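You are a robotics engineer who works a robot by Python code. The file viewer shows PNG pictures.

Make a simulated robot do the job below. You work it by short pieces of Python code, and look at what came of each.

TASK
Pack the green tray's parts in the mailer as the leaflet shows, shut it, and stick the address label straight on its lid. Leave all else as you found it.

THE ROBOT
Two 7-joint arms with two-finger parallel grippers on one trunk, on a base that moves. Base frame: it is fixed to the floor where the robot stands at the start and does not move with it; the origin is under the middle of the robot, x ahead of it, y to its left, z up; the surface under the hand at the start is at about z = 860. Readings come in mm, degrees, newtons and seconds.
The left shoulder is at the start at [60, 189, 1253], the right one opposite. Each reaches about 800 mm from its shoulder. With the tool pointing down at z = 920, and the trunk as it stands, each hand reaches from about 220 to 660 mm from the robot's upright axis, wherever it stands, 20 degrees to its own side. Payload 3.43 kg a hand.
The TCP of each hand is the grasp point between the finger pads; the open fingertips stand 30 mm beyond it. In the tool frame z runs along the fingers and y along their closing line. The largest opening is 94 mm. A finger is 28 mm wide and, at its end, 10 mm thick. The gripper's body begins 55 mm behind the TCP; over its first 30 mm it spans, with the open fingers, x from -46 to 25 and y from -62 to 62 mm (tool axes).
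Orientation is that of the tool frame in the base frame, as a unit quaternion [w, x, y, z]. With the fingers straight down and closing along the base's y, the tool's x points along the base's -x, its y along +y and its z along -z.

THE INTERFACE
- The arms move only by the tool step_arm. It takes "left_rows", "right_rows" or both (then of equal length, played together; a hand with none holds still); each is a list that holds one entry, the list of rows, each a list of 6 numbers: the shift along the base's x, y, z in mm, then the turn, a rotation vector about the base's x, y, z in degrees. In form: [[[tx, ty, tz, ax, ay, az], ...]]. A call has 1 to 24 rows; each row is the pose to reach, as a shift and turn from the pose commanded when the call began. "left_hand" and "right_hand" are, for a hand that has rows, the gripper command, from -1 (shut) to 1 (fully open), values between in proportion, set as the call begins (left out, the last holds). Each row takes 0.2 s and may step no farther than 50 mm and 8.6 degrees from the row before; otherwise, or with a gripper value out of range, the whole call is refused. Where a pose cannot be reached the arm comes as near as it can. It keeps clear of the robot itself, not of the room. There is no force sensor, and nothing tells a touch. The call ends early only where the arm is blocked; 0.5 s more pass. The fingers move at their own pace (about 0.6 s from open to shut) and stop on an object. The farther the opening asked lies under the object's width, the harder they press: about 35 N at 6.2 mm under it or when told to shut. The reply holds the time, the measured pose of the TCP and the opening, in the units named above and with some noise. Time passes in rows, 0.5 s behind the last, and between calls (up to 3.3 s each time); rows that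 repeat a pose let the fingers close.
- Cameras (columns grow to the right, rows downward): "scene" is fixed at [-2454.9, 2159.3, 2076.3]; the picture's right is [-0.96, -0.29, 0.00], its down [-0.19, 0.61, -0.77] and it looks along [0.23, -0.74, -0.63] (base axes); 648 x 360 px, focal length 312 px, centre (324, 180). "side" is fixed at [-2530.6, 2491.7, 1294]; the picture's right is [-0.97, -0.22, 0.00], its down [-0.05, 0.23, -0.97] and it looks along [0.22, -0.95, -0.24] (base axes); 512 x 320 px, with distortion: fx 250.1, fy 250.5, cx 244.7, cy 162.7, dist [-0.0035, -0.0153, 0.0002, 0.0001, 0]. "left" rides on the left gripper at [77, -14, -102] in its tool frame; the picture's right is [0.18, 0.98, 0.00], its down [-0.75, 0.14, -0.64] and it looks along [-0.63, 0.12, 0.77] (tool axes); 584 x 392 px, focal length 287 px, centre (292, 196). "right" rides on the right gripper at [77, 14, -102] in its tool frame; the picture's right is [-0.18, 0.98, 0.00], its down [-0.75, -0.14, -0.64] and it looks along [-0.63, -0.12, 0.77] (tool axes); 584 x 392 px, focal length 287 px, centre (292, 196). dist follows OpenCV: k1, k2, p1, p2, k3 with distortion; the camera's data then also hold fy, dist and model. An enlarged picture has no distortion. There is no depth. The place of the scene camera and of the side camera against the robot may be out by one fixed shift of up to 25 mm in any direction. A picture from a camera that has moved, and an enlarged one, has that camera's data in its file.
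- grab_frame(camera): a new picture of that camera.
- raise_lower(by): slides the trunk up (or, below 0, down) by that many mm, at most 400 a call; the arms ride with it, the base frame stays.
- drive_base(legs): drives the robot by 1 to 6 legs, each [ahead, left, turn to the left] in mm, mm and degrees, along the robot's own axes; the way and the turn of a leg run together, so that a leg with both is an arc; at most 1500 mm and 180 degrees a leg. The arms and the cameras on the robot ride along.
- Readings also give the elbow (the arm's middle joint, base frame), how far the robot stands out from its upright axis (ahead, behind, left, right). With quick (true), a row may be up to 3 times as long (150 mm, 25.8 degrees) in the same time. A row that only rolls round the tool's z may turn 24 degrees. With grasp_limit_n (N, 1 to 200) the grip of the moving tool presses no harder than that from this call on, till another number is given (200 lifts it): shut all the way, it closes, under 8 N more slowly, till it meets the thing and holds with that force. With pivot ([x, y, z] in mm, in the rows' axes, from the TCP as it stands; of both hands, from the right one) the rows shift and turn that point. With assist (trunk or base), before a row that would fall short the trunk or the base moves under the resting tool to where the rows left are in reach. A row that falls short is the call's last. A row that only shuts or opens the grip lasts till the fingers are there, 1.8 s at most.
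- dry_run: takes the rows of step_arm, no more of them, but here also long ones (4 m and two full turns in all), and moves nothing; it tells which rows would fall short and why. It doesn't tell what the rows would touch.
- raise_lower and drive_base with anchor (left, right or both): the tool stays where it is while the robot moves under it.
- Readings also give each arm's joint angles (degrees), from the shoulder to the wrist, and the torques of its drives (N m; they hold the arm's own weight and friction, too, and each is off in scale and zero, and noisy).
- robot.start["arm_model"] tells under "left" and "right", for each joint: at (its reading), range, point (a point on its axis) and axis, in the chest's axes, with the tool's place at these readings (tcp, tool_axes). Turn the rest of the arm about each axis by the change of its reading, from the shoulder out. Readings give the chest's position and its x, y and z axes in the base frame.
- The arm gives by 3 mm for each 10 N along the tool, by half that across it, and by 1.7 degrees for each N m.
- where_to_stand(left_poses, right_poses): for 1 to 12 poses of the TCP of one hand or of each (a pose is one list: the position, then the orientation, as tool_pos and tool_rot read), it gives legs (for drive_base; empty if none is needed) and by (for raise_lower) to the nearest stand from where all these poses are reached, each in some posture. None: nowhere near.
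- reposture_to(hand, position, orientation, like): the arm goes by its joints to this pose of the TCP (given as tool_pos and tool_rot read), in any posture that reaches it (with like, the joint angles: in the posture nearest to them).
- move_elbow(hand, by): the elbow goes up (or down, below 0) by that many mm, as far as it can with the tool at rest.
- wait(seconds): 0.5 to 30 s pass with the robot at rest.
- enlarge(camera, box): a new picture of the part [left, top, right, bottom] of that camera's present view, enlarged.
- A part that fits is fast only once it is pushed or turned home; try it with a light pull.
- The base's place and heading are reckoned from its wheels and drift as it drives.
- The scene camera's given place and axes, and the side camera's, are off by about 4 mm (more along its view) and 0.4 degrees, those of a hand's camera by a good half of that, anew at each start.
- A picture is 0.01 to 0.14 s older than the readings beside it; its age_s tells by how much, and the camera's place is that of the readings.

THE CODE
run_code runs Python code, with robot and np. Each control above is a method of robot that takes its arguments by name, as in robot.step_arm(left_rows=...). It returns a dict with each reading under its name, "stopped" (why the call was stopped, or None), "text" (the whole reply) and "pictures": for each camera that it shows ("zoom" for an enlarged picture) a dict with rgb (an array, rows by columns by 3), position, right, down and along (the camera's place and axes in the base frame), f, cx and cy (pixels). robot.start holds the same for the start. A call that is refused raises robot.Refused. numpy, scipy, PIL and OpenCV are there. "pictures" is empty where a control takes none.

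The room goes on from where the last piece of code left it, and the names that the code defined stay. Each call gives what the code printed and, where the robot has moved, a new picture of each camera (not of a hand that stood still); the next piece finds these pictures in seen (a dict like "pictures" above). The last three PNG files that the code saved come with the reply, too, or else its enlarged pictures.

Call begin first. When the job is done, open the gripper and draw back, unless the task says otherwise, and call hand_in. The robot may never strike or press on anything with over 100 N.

Request:
begin()

```text
The code runs in /workdir/runs/start0.
time: 0.0
left_tool_pos: [172.7, 528.1, 1092.4]
left_tool_rot: [0.0, 0.0, 1.0, -0.001]
left_gripper_width: 94.2
left_joint angles: [71.6, 12.3, 32.3, 99.5, 0.0, 35.8, -71.6]
left_joint torques: [0.2, -12.62, -6.9, -2.61, -0.02, 0.04, -0.05]
left_elbow: [112.7, 351.6, 1496.1]
right_tool_pos: [281.3, 46.6, 1153.0]
right_tool_rot: [0.001, 0.0, 1.0, -0.001]
right_gripper_width: 94.0
right_joint angles: [-46.5, 8.3, 15.7, 115.1, 0.0, 40.9, 46.5]
right_joint torques: [-0.3, -8.89, -7.44, -4.5, 0.03, 0.07, 0.06]
right_elbow: [144.0, -104.5, 1540.6]
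trunk travel left (down, up): [-825.0, 165.0]
robot x, y, heading: [-3.0, 0.2, -0.2]
stands out: [337.0, 230.0, 591.0, 280.0]
chest position: [-0.1, 1.3, 1253.2]
chest axes: [[1.0, 0.0, -0.0004], [0.0, 1.0, -0.0016], [0.0004, 0.0016, 1.0]]
at 0 s; pictures: scene, right, left, side
```

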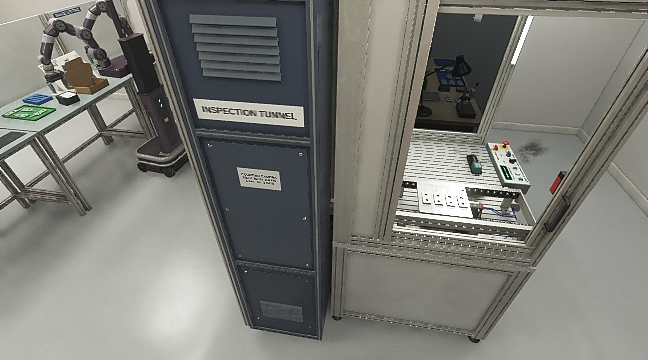

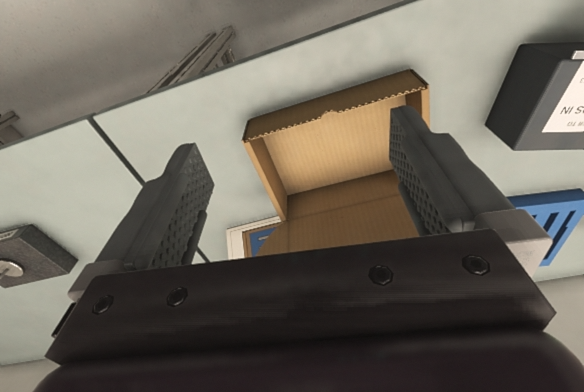

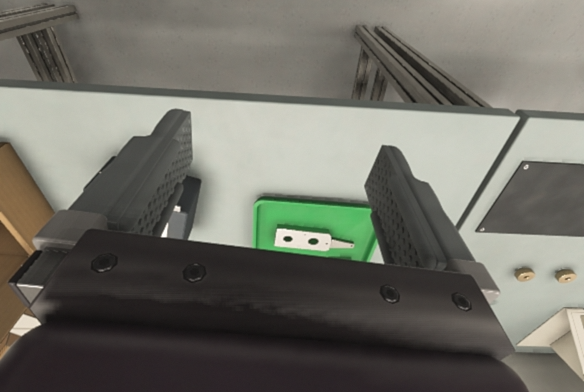

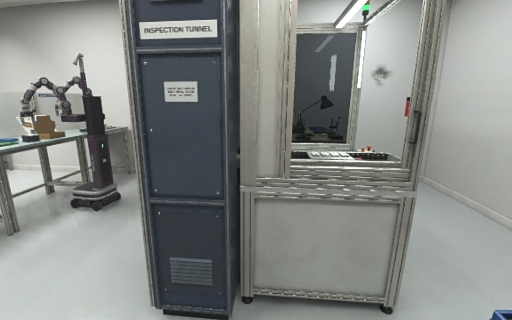

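```python
import json
print({k:(v if k!='pictures' else None) for k,v in robot.start.items() if k!='text'})
r=robot.enlarge(camera='scene',box=[0,30,162,135])
r=robot.enlarge(camera='side',box=[0,70,128,160])
print(r['text'])
print(r['pictures'].keys())
for k,v in robot.start['pictures'].items(): print(k,{a:b for a,b in v.items() if a!='rgb'})
```

```text
{'stopped': None, 'time': 0.0, 'left_tool_pos': [172.7, 528.1, 1092.4], 'left_tool_rot': [0.0, 0.0, 1.0, -0.001], 'left_gripper_width': 94.2, 'left_joint angles': [71.6, 12.3, 32.3, 99.5, 0.0, 35.8, -71.6], 'left_joint torques': [0.2, -12.62, -6.9, -2.61, -0.02, 0.04, -0.05], 'left_elbow': [112.7, 351.6, 1496.1], 'right_tool_pos': [281.3, 46.6, 1153.0], 'right_tool_rot': [0.001, 0.0, 1.0, -0.001], 'right_gripper_width': 94.0, 'right_joint angles': [-46.5, 8.3, 15.7, 115.1, 0.0, 40.9, 46.5], 'right_joint torques': [-0.3, -8.89, -7.44, -4.5, 0.03, 0.07, 0.06], 'right_elbow': [144.0, -104.5, 1540.6], 'trunk travel left (down, up)': [-825.0, 165.0], 'robot x, y, heading': [-3.0, 0.2, -0.2], 'stands out': [337.0, 230.0, 591.0, 280.0], 'chest position': [-0.1, 1.3, 1253.2], 'chest axes': [[1.0, 0.0, -0.0004], [0.0, 1.0, -0.0016], [0.0004, 0.0016, 1.0]], 'pictures': None, 'arm_model': {'left': {'at': [71.58, 12.3, 32.34, 99.48, -0.02, 35.84, -71.56], 'range': [[-129.0, 129.0], [-18.0, 155.0], [-26.0, 95.0], [2.0, 147.0], [-164.0, 164.0], [-115.0, 55.0], [-172.0, 172.0]], 'point': [[59.6, 187.0, -99.3], [59.5, 186.9, 0.7], [70.1, 218.7, 155.9], [113.2, 347.8, 244.7], [138.1, 422.7, 195.0], [172.2, 525.2, 46.2], [172.2, 525.4, -23.8]], 'axis': [[-0.0004, -0.0016, 1.0], [-0.9488, 0.316, 0.0001], [-0.9488, 0.316, 0.0001], [-0.9488, 0.316, 0.0001], [-0.1855, -0.5573, 0.8093], [-0.9487, 0.3163, 0.0004], [-0.0004, -0.0022, 1.0]], 'slides':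 [False, False, False, False, False, False, False], 'tcp': [172.3, 525.6, -158.8], 'tool_axes': [[-1.0, 0.0, -0.0004], [0.0, 1.0, 0.0022], [0.0004, 0.0022, -1.0]]}, 'right': {'at': [-46.55, 8.3, 15.71, 115.05, 0.02, 40.91, 46.54], 'range': [[-129.0, 129.0], [-18.0, 155.0], [-26.0, 95.0], [2.0, 147.0], [-164.0, 164.0], [-115.0, 55.0], [-172.0, 172.0]], 'point': [[59.6, -190.6, -99.9], [59.5, -190.8, 0.1], [75.2, -174.4, 157.3], [141.4, -104.7, 288.3], [198.4, -44.4, 245.7], [281.4, 43.3, 106.9], [281.4, 43.4, 36.9]], 'axis': [[0.0004, 0.0016, -1.0], [-0.726, 0.6877, 0.0008], [-0.726, 0.6877, 0.0008], [-0.726, 0.6877, 0.0008], [0.4509, 0.4768, -0.7546], [-0.7258, 0.6879, 0.001], [0.0005, 0.002, -1.0]], 'slides': [False, False, False, False, False, False, False], 'tcp': [281.5, 43.7, -98.1], 'tool_axes': [[-1.0, 0.0, -0.0005], [0.0, 1.0, 0.002], [0.0005, 0.002, -1.0]]}}}
3.47 times; it has an f, cx and cy of its own
dict_keys(['zoom'])
scene {'position': array([-2454.9,  2159.3,  2076.3]), 'right': array([-0.9561, -0.293 ,  0.    ]), 'down': array([-0.1858,  0.6061, -0.7734]), 'along': array([ 0.2266, -0.7395, -0.6339]), 'f': 312.3, 'cx': 324.0, 'cy': 180.0, 'age_s': 0.088}
right {'position': array([ 204.5,   61.2, 1256.4]), 'right': array([ 0.1834,  0.983 , -0.0014]), 'down': array([ 0.7545, -0.1399,  0.6412]), 'along': array([ 0.6301, -0.1187, -0.7674]), 'f': 286.7, 'cx': 292.0, 'cy': 196.0, 'age_s': 0.105}
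left {'position': array([  96.2,  514.6, 1195.4]), 'right': array([-1.845e-01,  9.828e-01,  7.000e-04]), 'down': array([0.7548, 0.1413, 0.6406]), 'along': array([ 0.6295,  0.1187, -0.7679]), 'f': 286.7, 'cx': 292.0, 'cy': 196.0, 'age_s': 0.091}
side {'position': array([-2530.6,  2491.7,  1294. ]), 'right': array([-0.9747, -0.2237,  0.    ]), 'down': array([-0.0528,  0.2302, -0.9717]), 'along': array([ 0.2174, -0.9471, -0.2362]), 'f': 250.1, 'cx': 244.7, 'cy': 162.7, 'fy': 250.5, 'dist': array([-0.0035, -0.0153,  0.0002,  0.0001,  0.    ]), 'model': 'radial', 'age_s': 0.103}
at 0 s; pictures: 002_zoom.png, 003_zoom.png
```

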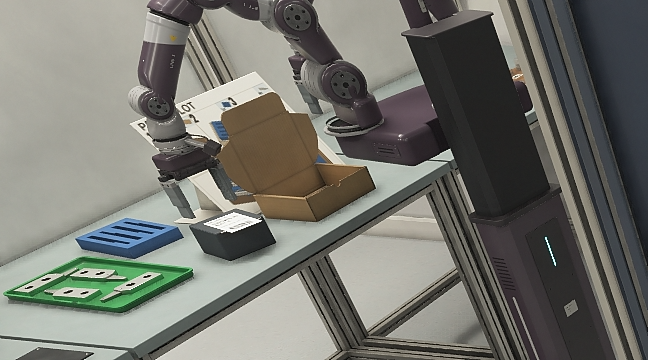

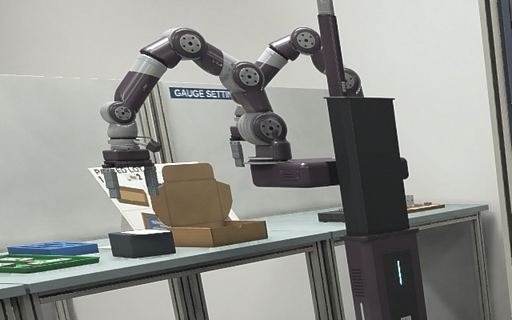

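```python
r=robot.enlarge(camera='scene',box=[0,80,72,130])
r=robot.enlarge(camera='scene',box=[30,45,110,105])
r=robot.enlarge(camera='side',box=[15,100,80,145])
```

```text
at 0 s; pictures: 004_zoom.png, 005_zoom.png, 006_zoom.png
```

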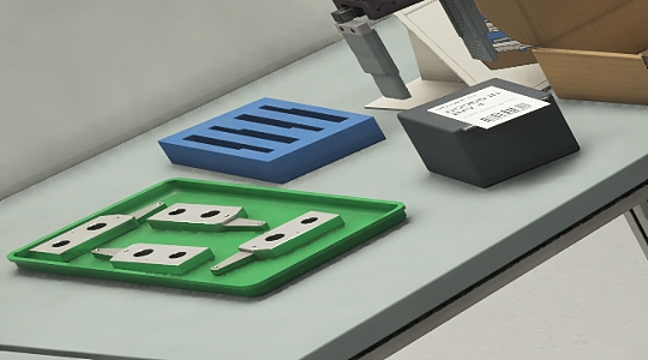

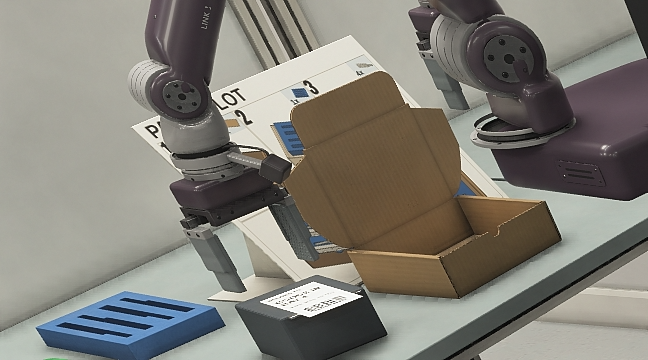

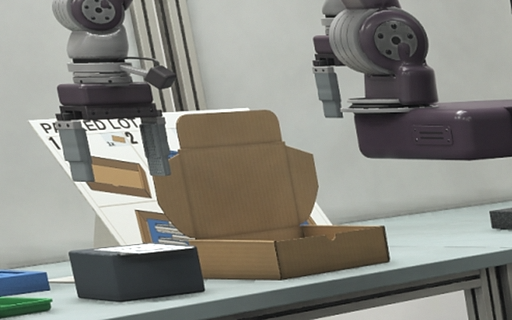

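```python
import cv2
from PIL import Image
from scipy.spatial.transform import Rotation as Rot, Slerp
np.set_printoptions(precision=2,suppress=True)
S={'last':robot.start}
def q2R(q): return Rot.from_quat([q[1],q[2],q[3],q[0]])
def R2q(R):
    q=R.as_quat(); return [q[3],q[0],q[1],q[2]]
def pose(h):
    r=S['last']; return np.array(r[h+'_tool_pos'],float), q2R(r[h+'_tool_rot'])
CMD={h:pose(h) for h in ('left','right')}
DOWN=Rot.from_matrix(np.diag([-1.,1,-1]))
def E(axis,deg): return Rot.from_euler(axis,deg,degrees=True)
def ori(yaw=0,pitch=0,roll=0):
    # pitch>0: fingers swing towards forward (+x before yaw)
    return E('z',yaw)*E('y',-pitch)*E('x',roll)*DOWN
def upd(r):
    if 'left_tool_pos' in r: S['last']=r
    return r
def sync(h=None):
    for k in ([h] if h else ['left','right']): CMD[k]=pose(k)
def mkpath(p0,R0,wps,step=40,astep=7.5):
    out=[]
    for p,R in wps:
        p=np.array(p,float)
        if R is None: R=R0
        dv=(R*R0.inv()).as_rotvec()
        n=int(max(1,np.ceil(np.linalg.norm(p-p0)/step-1e-6),np.ceil(np.degrees(np.linalg.norm(dv))/astep-1e-6)))
        for i in range(1,n+1):
            out.append((p0+(p-p0)*i/n, Rot.from_rotvec(dv*i/n)*R0))
        p0,R0=p,R
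    return out
def rows_of(h,path):
    p0,R0=CMD[h]
    return [[float(x) for x in list(p-p0)+list(np.degrees((R*R0.inv()).as_rotvec()))] for p,R in path]
def rep(h):
    p,R=pose(h); pc,Rc=CMD[h]
    print(h,'pos',p,'err',p-pc,'rot err',np.degrees((R*Rc.inv()).as_rotvec()),'w',S['last'][h+'_gripper_width'],'t',S['last']['time'])
def play(h,path,grip=None,quiet=False,**kw):
    i=0
    while i<len(path):
        ch=path[i:i+24]
        a={h+'_rows':[rows_of(h,ch)]}
        if grip is not None and i==0: a[h+'_hand']=grip
        r=upd(robot.step_arm(**a,**kw))
        CMD[h]=ch[-1]
        p,R=pose(h)
        if r['stopped'] or np.linalg.norm(p-ch[-1][0])>12:
            print('STOP',r['stopped'],'|',r['text'][:600]); rep(h); sync(h); S['ok']=False
            return r
        i+=24
    S['ok']=True
    if not quiet: rep(h)
    return r
def go(h,*wps,grip=None,step=40,astep=7.5,hold=0,quiet=False,**kw):
    path=mkpath(*CMD[h],wps,step,astep)
    path+= [path[-1]]*hold
    return play(h,path,grip,quiet,**kw)
def dry(h,*wps):
    path=mkpath(*CMD[h],wps,150,25)
    r=robot.dry_run(**{h+'_rows':[rows_of(h,path[:24])]}); print(r['text'])
def gw(w): return float(np.clip(w/94*2-1,-1,1))
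def grab(c): 
    return robot.grab_frame(camera=c)['pictures'][c]
def zoom(c,box): return robot.enlarge(camera=c,box=box)['pictures']['zoom']
def ray(pic,u,v):
    d=pic['along']+pic['right']*(u-pic['cx'])/pic['f']+pic['down']*(v-pic['cy'])/pic.get('fy',pic['f'])
    return np.array(pic['position']),d/np.linalg.norm(d)
def onz(pic,u,v,z):
    o,d=ray(pic,u,v); return o+d*(z-o[2])/d[2]
def proj(pic,P):
    d=np.array(P,float)-pic['position']; z=d@pic['along']
    return np.stack([pic['cx']+pic['f']*(d@pic['right'])/z,pic['cy']+pic.get('fy',pic['f'])*(d@pic['down'])/z],-1)
def tri(*obs):
    A=np.zeros((3,3));b=np.zeros(3);rs=[]
    for pic,u,v in obs:
        o,d=ray(pic,u,v);M=np.eye(3)-np.outer(d,d);A+=M;b+=M@o;rs.append((o,M))
    P=np.linalg.solve(A,b); return P,[round(float(np.linalg.norm(M@(P-o))),1) for o,M in rs]
def save(img,name,rot=False,s=1):
    a=img['rgb'] if isinstance(img,dict) else img
    if rot: a=a[::-1,::-1]
    a=np.ascontiguousarray(a)
    if s!=1: a=cv2.resize(a,None,fx=s,fy=s,interpolation=cv2.INTER_CUBIC)
    Image.fromarray(a).save(name)
def ortho(pic,z,x0,x1,y0,y1,s=3,grid=20,name=None):
    # top view: up=+x, left=+y
    xs=x1-(np.arange(int((x1-x0)*s))+.5)/s; ys=y1-(np.arange(int((y1-y0)*s))+.5)/s
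    X,Y=np.meshgrid(xs,ys,indexing='ij'); P=np.stack([X,Y,np.full_like(X,z)],-1)
    uv=(proj(pic,P)-0.5).astype(np.float32)
    im=cv2.remap(np.ascontiguousarray(pic['rgb']),uv[...,0],uv[...,1],cv2.INTER_CUBIC)
    if grid:
        ov=im.copy()
        for x in range(int(np.ceil(x0/grid))*grid,int(x1),grid):
            r=int((x1-x)*s); cv2.line(ov,(0,r),(im.shape[1],r),(255,0,0),1); cv2.putText(im,str(x),(0,r-2),0,0.4,(255,255,0),1);cv2.putText(ov,str(x),(0,r-2),0,0.4,(255,255,0),1)
        for y in range(int(np.ceil(y0/grid))*grid,int(y1),grid):
            c=int((y1-y)*s); cv2.line(ov,(c,0),(c,im.shape[0]),(255,0,0),1); cv2.putText(im,str(y),(c+2,12),0,0.4,(255,255,0),1);cv2.putText(ov,str(y),(c+2,12),0,0.4,(255,255,0),1)
        im=cv2.addWeighted(im,0.7,ov,0.3,0)
    if name: Image.fromarray(im).save(name)
    return im
dry('left',([330,450,1200],ori(0,20)))
dry('right',([330,0,1250],ori(0,35)))
```

```text
every row is in reach
every row is in reach
at 0 s; pictures: scene, side
```

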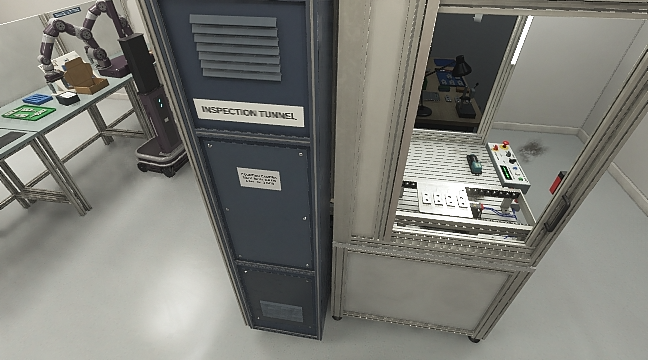

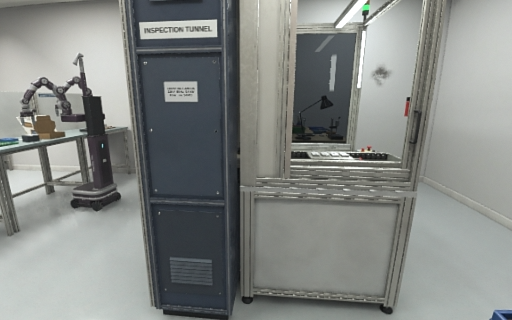

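```python
go('left',([400,450,1200],ori(0,10)))
go('right',([430,0,1270],ori(0,25)))
pl=grab('left');pr=grab('right')
save(pl,'a.png',True,2);save(pr,'b.png',True,2)
```

```text
left pos [ 400.2  449.6 1198.7] err [ 0.2 -0.4 -1.3] rot err [ 0.02  0.13 -0.23] w 94.2 t 2.8
right pos [ 429.    -1.3 1271.3] err [-1.  -1.3  1.3] rot err [ 0.02  0.29 -0.11] w 94.0 t 4.8
at 5 s; pictures: scene, right, left, side, a.png, b.png
```

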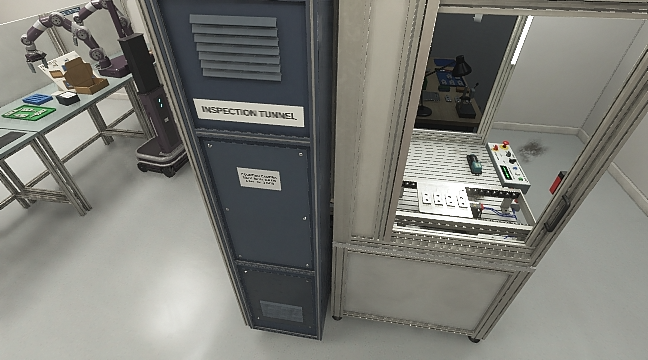

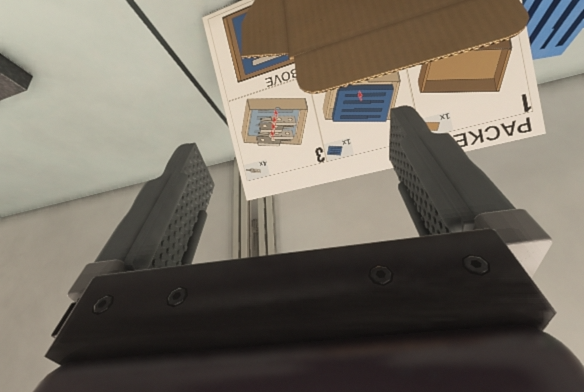

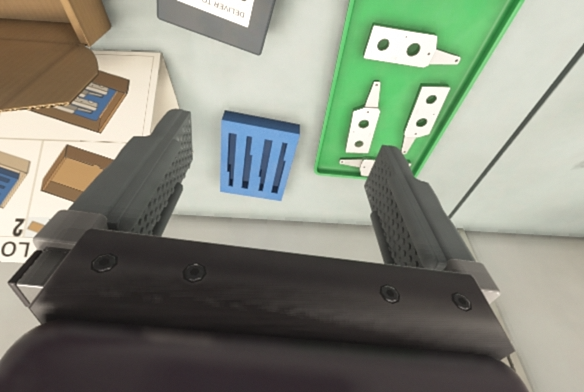

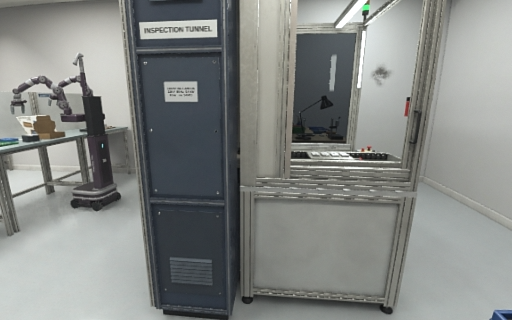

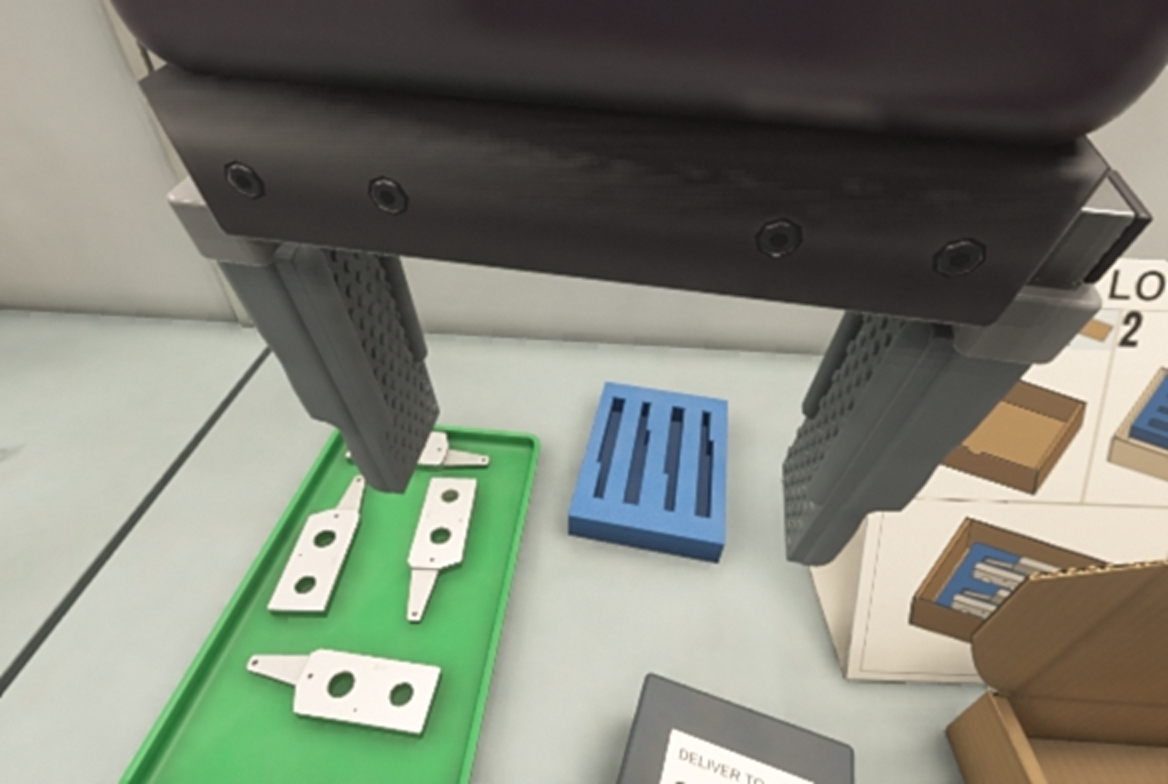

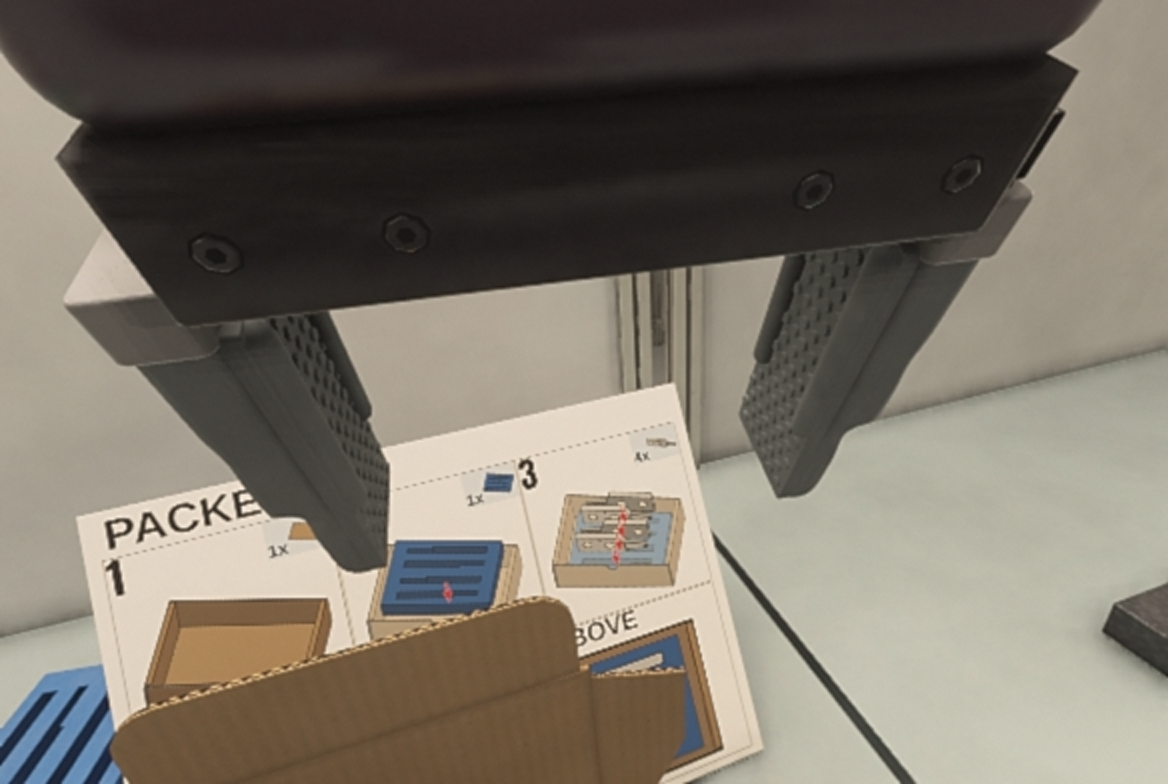

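```python
z1=zoom('right',[200,0,420,200]);save(z1,'a.png',True,2)
z2=zoom('left',[0,30,170,200]);save(z2,'b.png',True,2)
z3=zoom('left',[190,95,330,215]);save(z3,'c.png',True,2)
P0={'pl':pl,'pr':pr}
print(onz(pl,584-848/2,392-680/2,860))
```

```text
[524.   264.63 860.  ]
at 5 s; pictures: a.png, b.png, c.png
```

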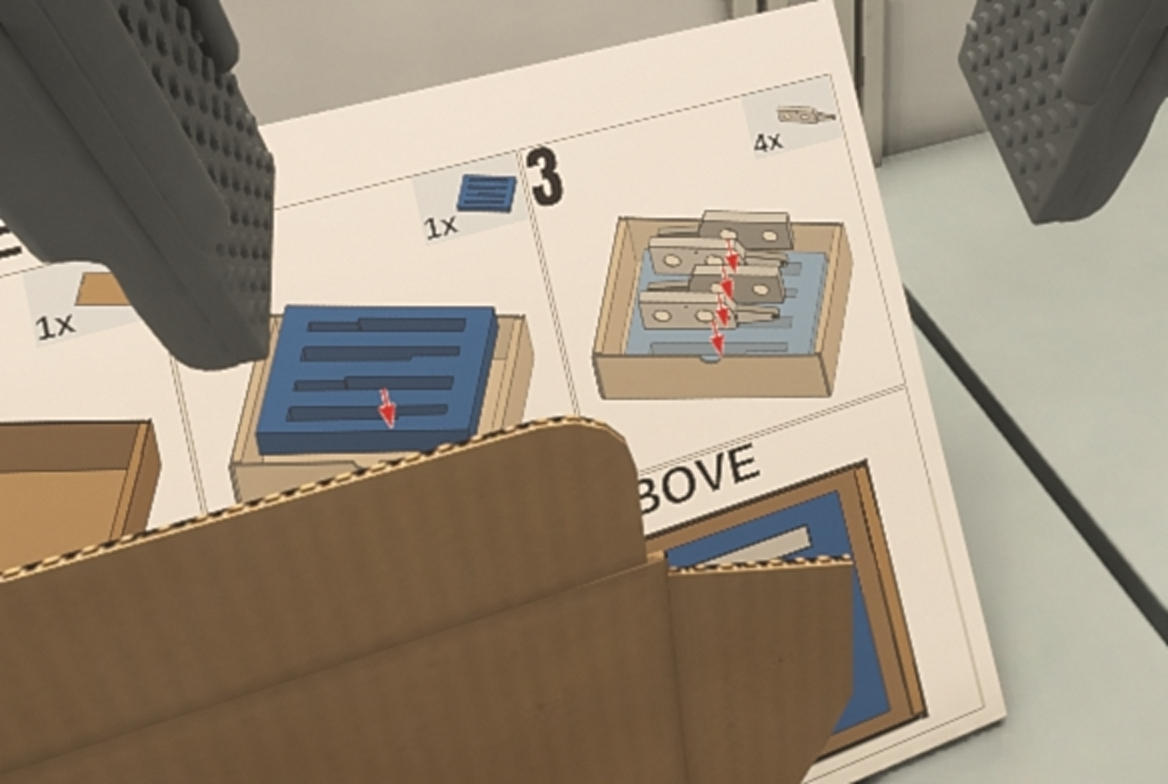

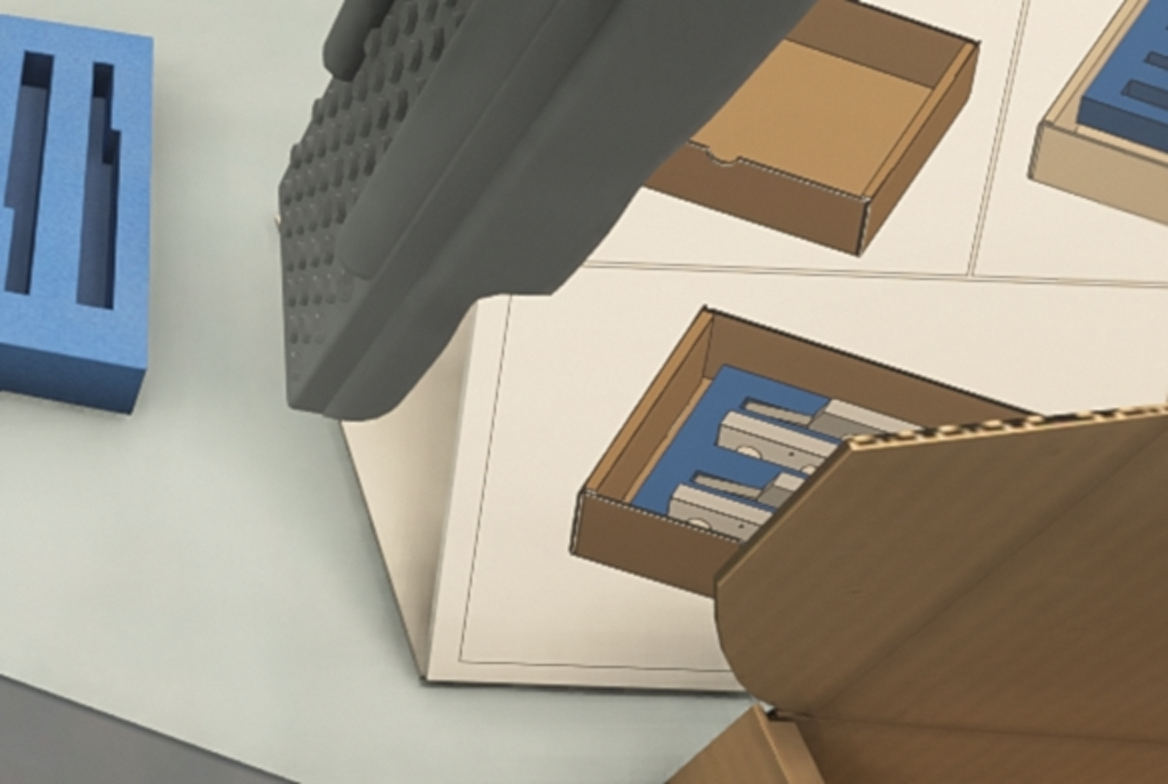

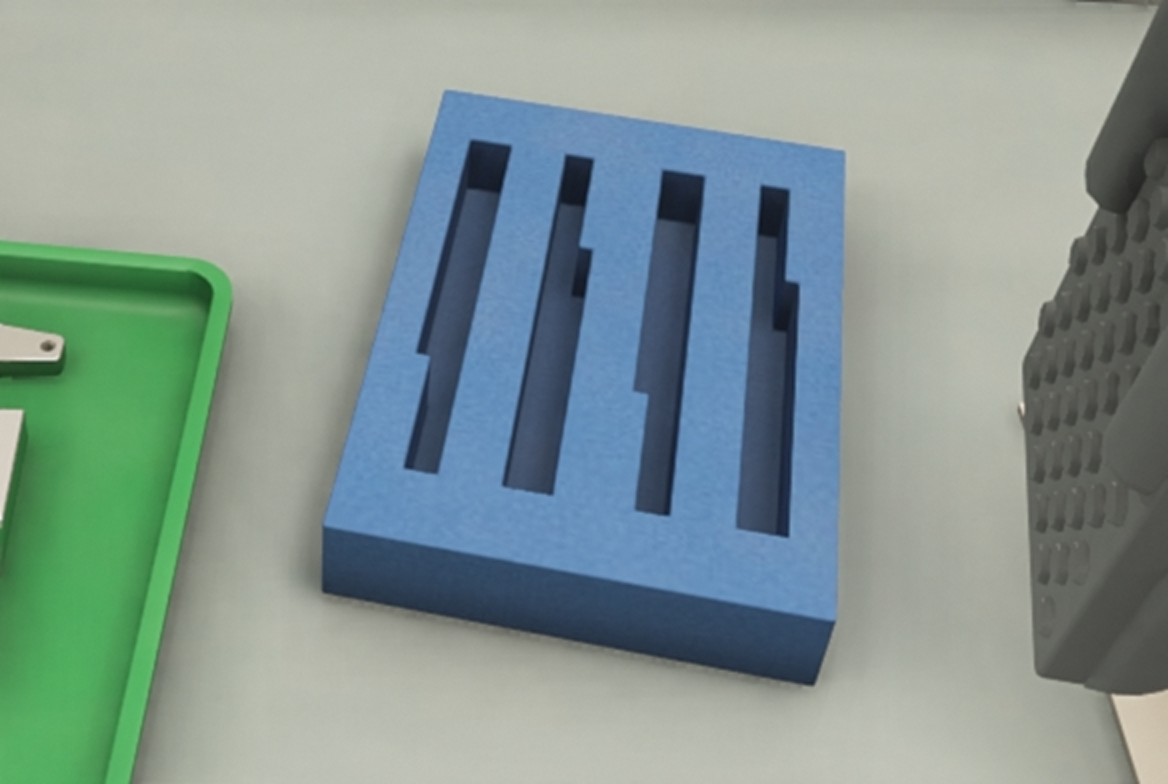

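```python
def U(u,v,s=2): return 584-u/s,392-v/s
print('leaflet BR',onz(pr,*U(763,748),860))
print('lid flap corner',tri((z1,*U(668,572)),)if 0 else '')
go('right',([520,20,1270],ori(0,10)))
pr2=grab('right');save(pr2,'b.png',True,2)
print('top-left', onz(pr,*U(77,517),1060),onz(pr,*U(77,517),1100))
```

```text
leaflet BR [ 585.82 -146.47  860.  ]
lid flap corner 
STOP None | time: 5.9
left_tool_pos: [398.9, 449.3, 1198.2]
left_tool_rot: [0.086, 0.002, 0.996, 0.0]
left_gripper_width: 94.2
left_joint angles: [40.6, 12.5, 21.6, 88.6, 8.3, 49.8, -45.8]
left_joint torques: [-0.18, -12.76, -7.68, -3.48, 0.02, -0.07, -0.02]
left_elbow: [172.9, 287.8, 1518.8]
right_tool_pos: [485.7, 9.3, 1270.3]
right_tool_rot: [0.137, -0.001, 0.991, 0.001]
right_gripper_width: 94.0
right_joint angles: [-28.2, 20.3, 3.9, 86.3, -8.8, 55.6, 32.1]
right_joint torques: [0.32, -12.26, -8.93, -5.96, -0.05, -0.33, 0.04]
right_elbow: [195.5, -117.6, 1532.3]
right hand out of reach, approached as 
right pos [ 485.7    9.3 1270.3] err [-34.3 -10.7   0.3] rot err [ 0.1  -5.74  0.12] w 94.0 t 5.9
top-left [ 776.96  388.11 1060.  ] [ 709.21  332.78 1100.  ]
at 6 s; pictures: scene, right, side, b.png
```

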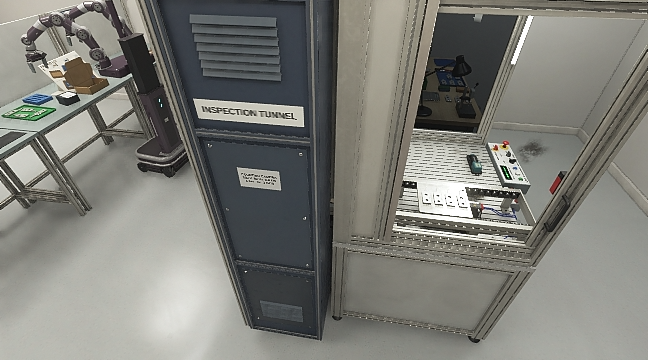

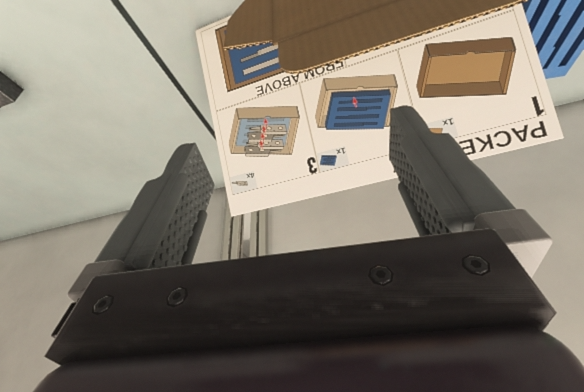

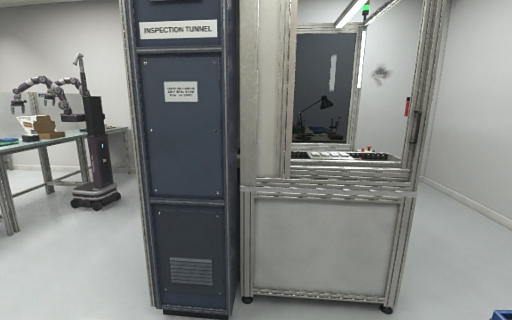

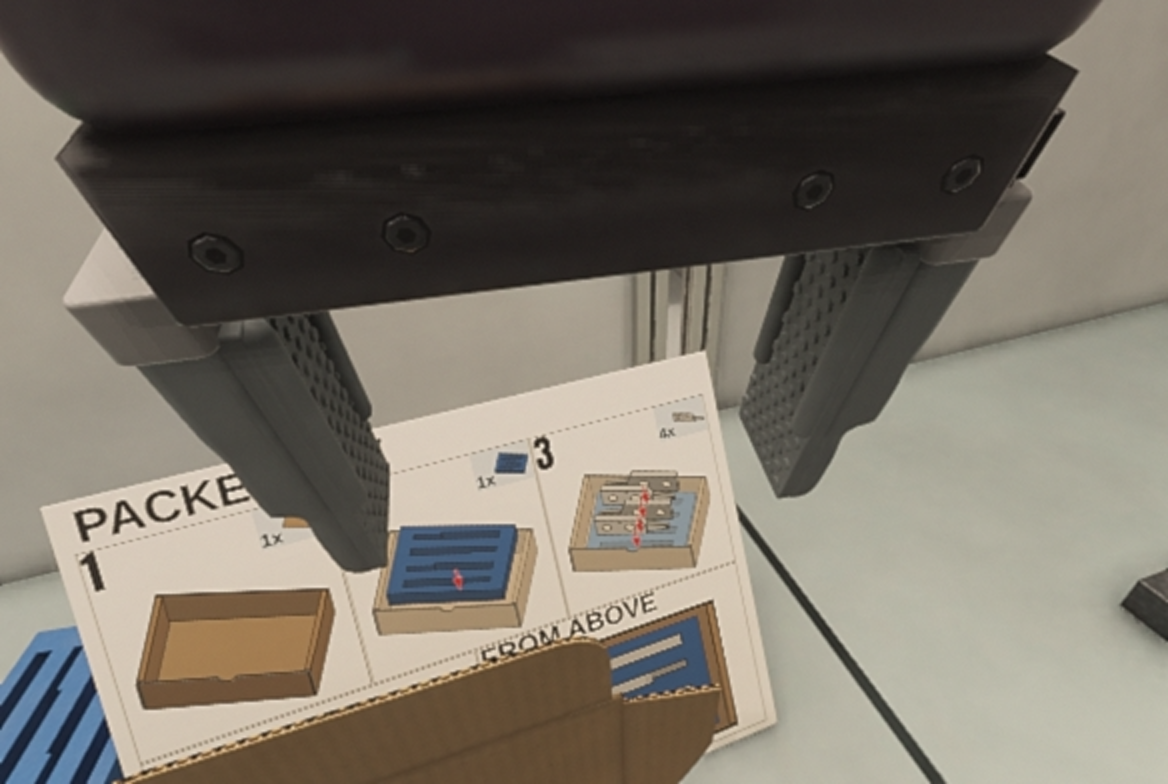

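```python
print('leaf TL',tri((pr,*U(77,517)),(pr2,*U(41,508))))
print('leaf TR',tri((pr,*U(673,382)),(pr2,*U(705,351))))
print('leaf BR',tri((pr,*U(763,748)),(pr2,*U(776,722))))
print('lid corner R',tri((pr,*U(591,672)),(pr2,*U(622,697))))
print('flap corner R',tri((pr,*U(684,670)),(pr2,*U(719,685))))
dry('right',([560,0,1230],ori(0,20)))
dry('right',([560,-80,1230],ori(20,20)))
dry('right',([600,0,1270],ori(0,25)))
```

```text
leaf TL (array([ 669.72,  301.27, 1123.64]), [0.8, 0.8])
leaf TR (array([ 743.26, -123.68, 1121.64]), [0.0, 0.0])
leaf BR (array([ 590.84, -149.03,  851.03]), [0.4, 0.4])
lid corner R (array([ 529.38,   -7.77, 1060.58]), [0.5, 0.5])
flap corner R (array([ 537.51,  -63.39, 1036.07]), [0.1, 0.1])
every row is in reach
every row is in reach
every row is in reach
at 6 s; pictures: scene, side
```

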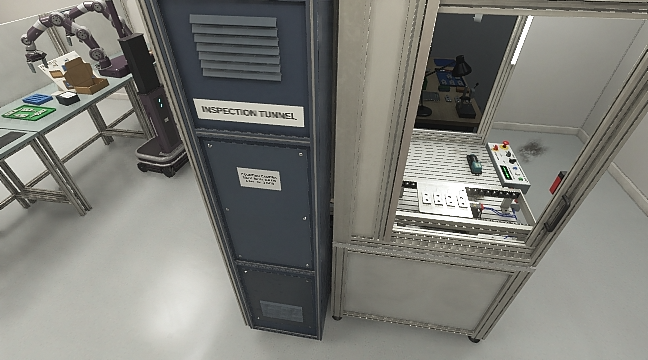

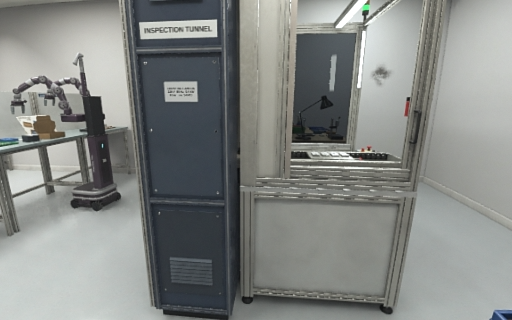

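```python
r=upd(robot.raise_lower(by=120)); sync(); rep('right');rep('left')
dry('right',([570,-100,1220],ori(70,0)))
dry('right',([560,-130,1200],ori(70,5)))
```

```text
right pos [ 486.4   11.1 1391.2] err [0. 0. 0.] rot err [0. 0. 0.] w 94.0 t 7.9
left pos [ 400.9  450.1 1318. ] err [0. 0. 0.] rot err [0. 0. 0.] w 94.2 t 7.9
right hand would fall short: row 3 (row 3: joint 6 at its end (1 is at the shoulder); short by 15.0 mm and 5.0 degrees; no clear posture reaches the last pose from here; it does with the base 100.0 mm ahead and 0.0 to the left; it does with the tool turned by [-5.0, -14.0, 0.0] degrees about the base axes; with assist the robot looks for a place from which the rows are in reach)
every row is in reach
at 8 s; pictures: scene, right, left, side
```

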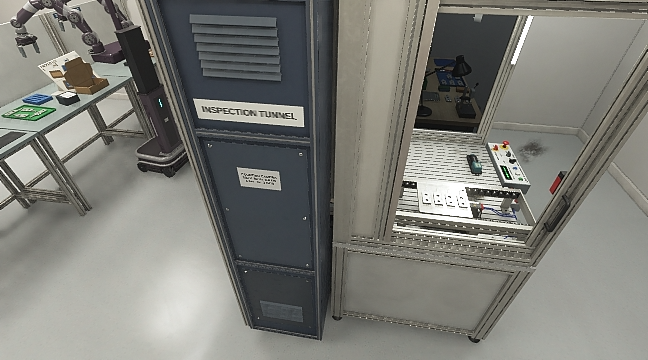

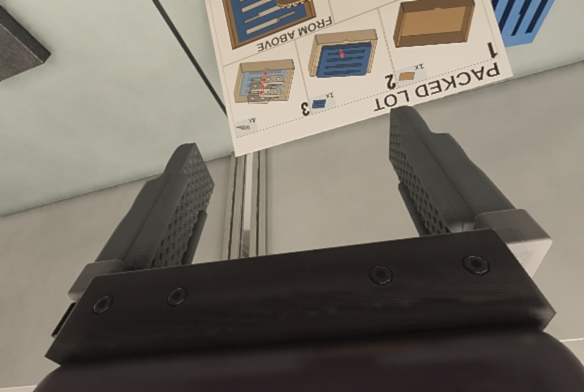

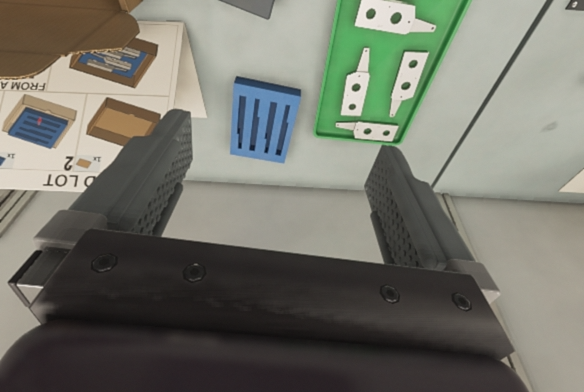

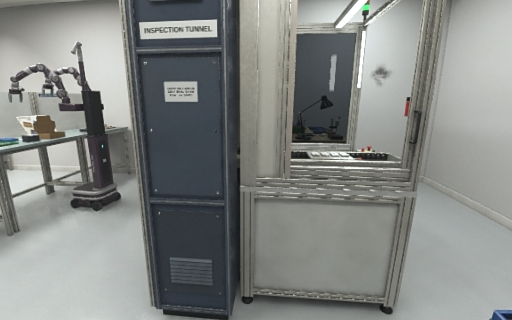

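```python
pl3=grab('left');pr3=grab('right')
z=zoom('left',[0,10,180,140]);save(z,'a.png',True,2)
z=zoom('right',[215,0,415,140]);save(z,'b.png',True,2)
go('right',([560,-130,1200],ori(70,5)))
pr4=grab('right');save(pr4,'c.png',True,2)
```

```text
right pos [ 561.3 -129.4 1199.5] err [ 1.3  0.6 -0.5] rot err [0.11 0.04 0.02] w 94.0 t 11.0
at 11 s; pictures: scene, right, side, a.png, b.png, c.png
```

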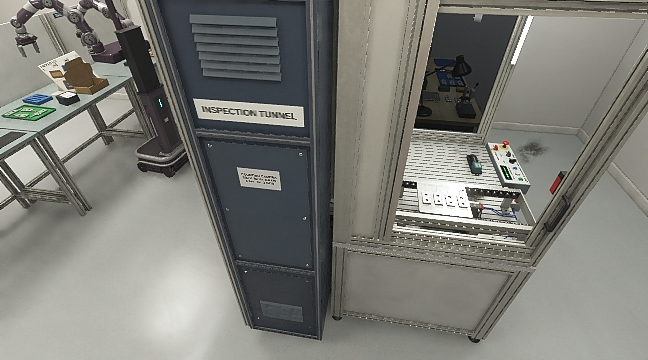

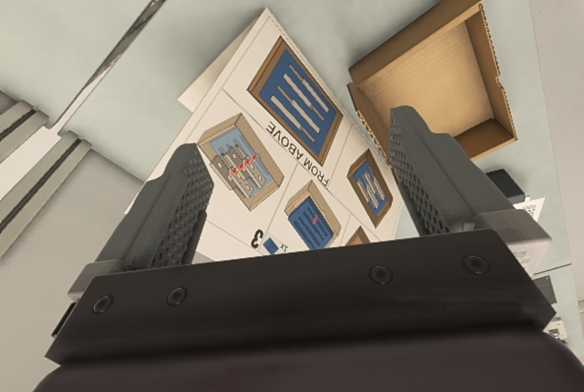

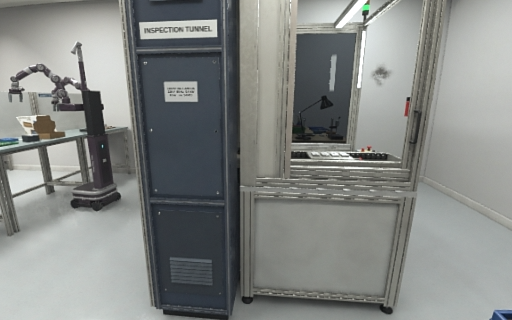

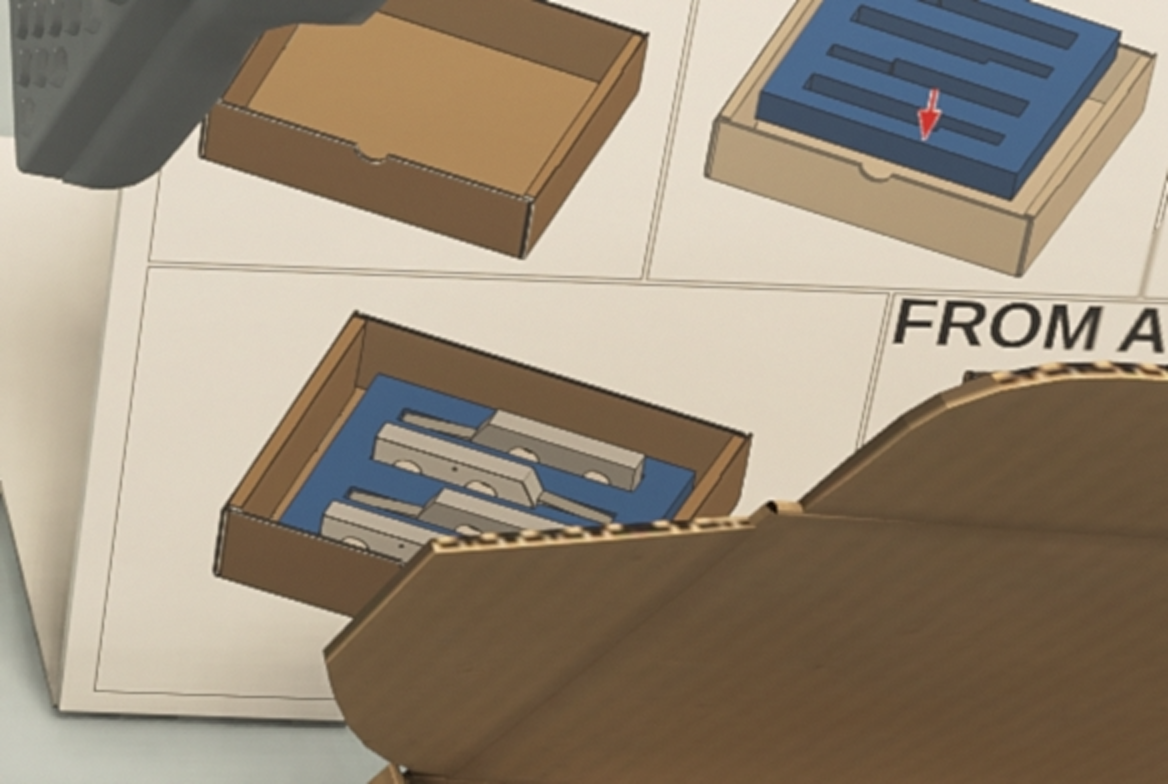

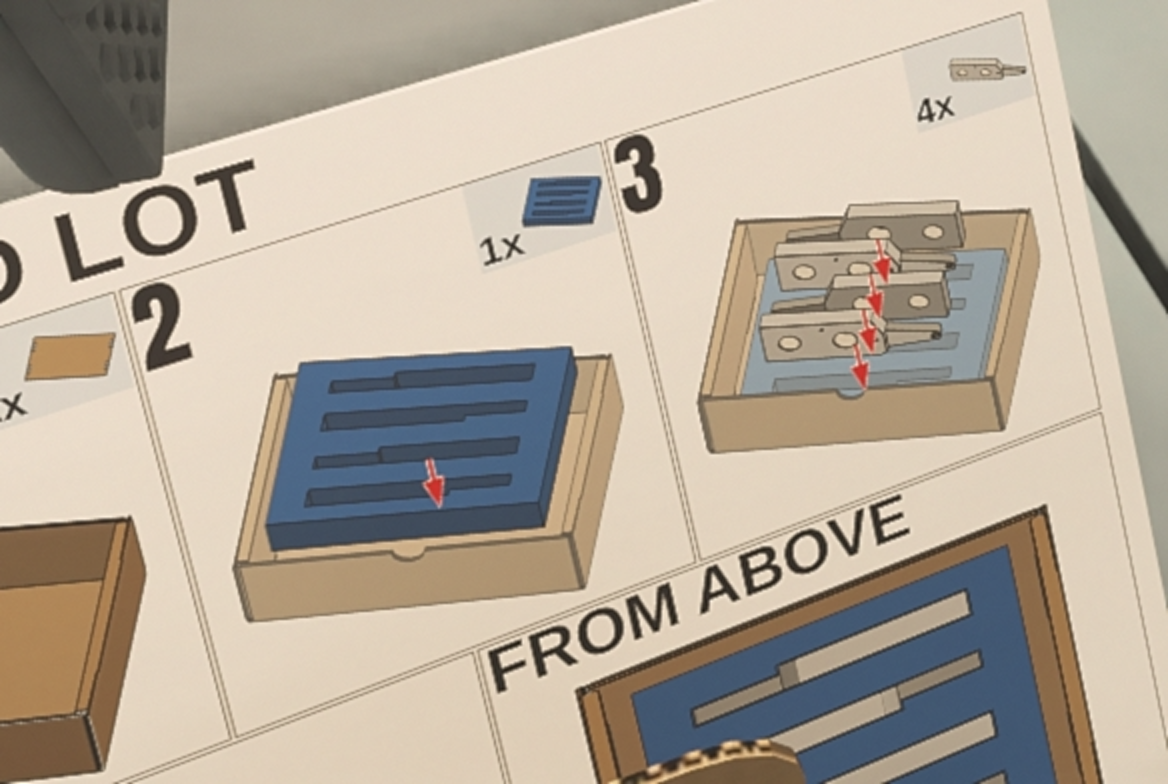

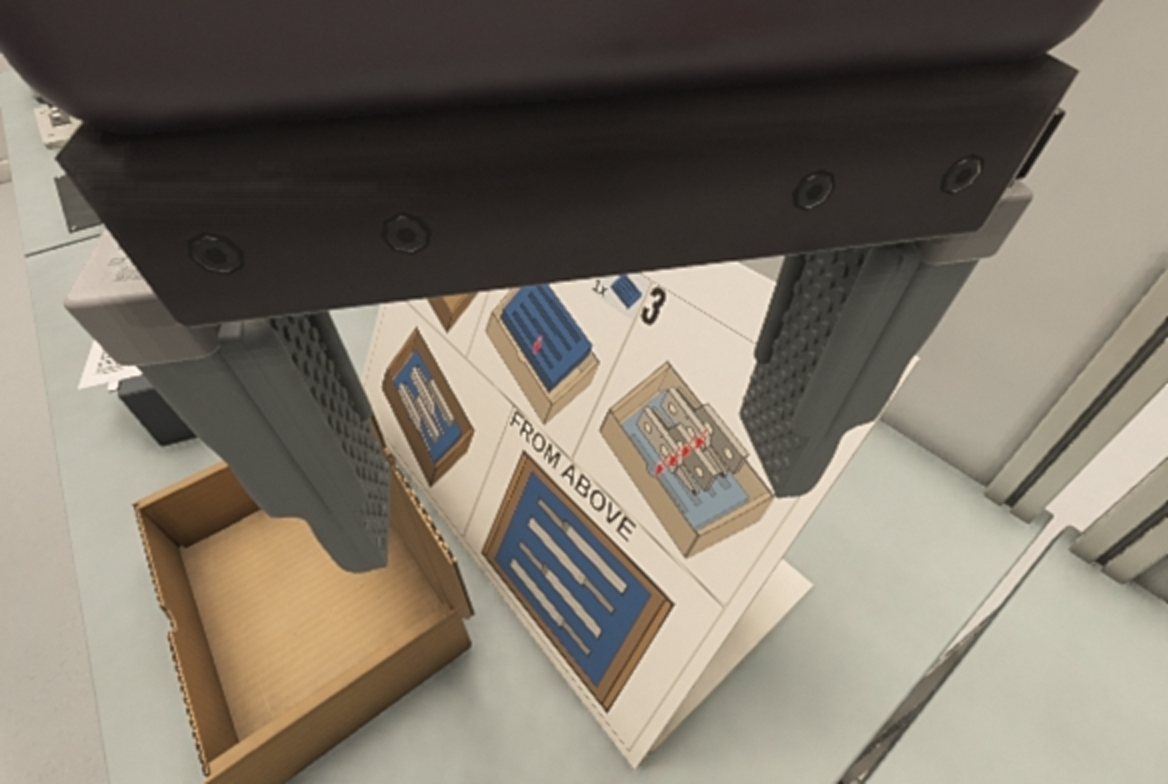

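```python
z4=zoom('right',[230,20,420,240])
TL=np.array([669.7,301.3,1123.6]);TR=np.array([743.3,-123.7,1121.6]);BR=np.array([590.8,-149,851.])
def plane(pic,O,ex,ey,w,h,s=2.5):
    a,b=np.meshgrid((np.arange(int(w*s))+.5)/s,(np.arange(int(h*s))+.5)/s)
    P=O+a[...,None]*ex+b[...,None]*ey
    uv=(proj(pic,P)-.5).astype(np.float32)
    return cv2.remap(np.ascontiguousarray(pic['rgb']),uv[...,0],uv[...,1],cv2.INTER_CUBIC)
nrm=lambda v: np.array(v,float)/np.linalg.norm(v)
im=plane(z4,TL+0.45*(BR-TR),nrm(TR-TL),nrm(BR-TR),440,185,3);save(im,'a.png')
z5=zoom('right',[340,0,530,170]);save(z5,'b.png',True,2)
```

```text
at 11 s; pictures: a.png, b.png
```

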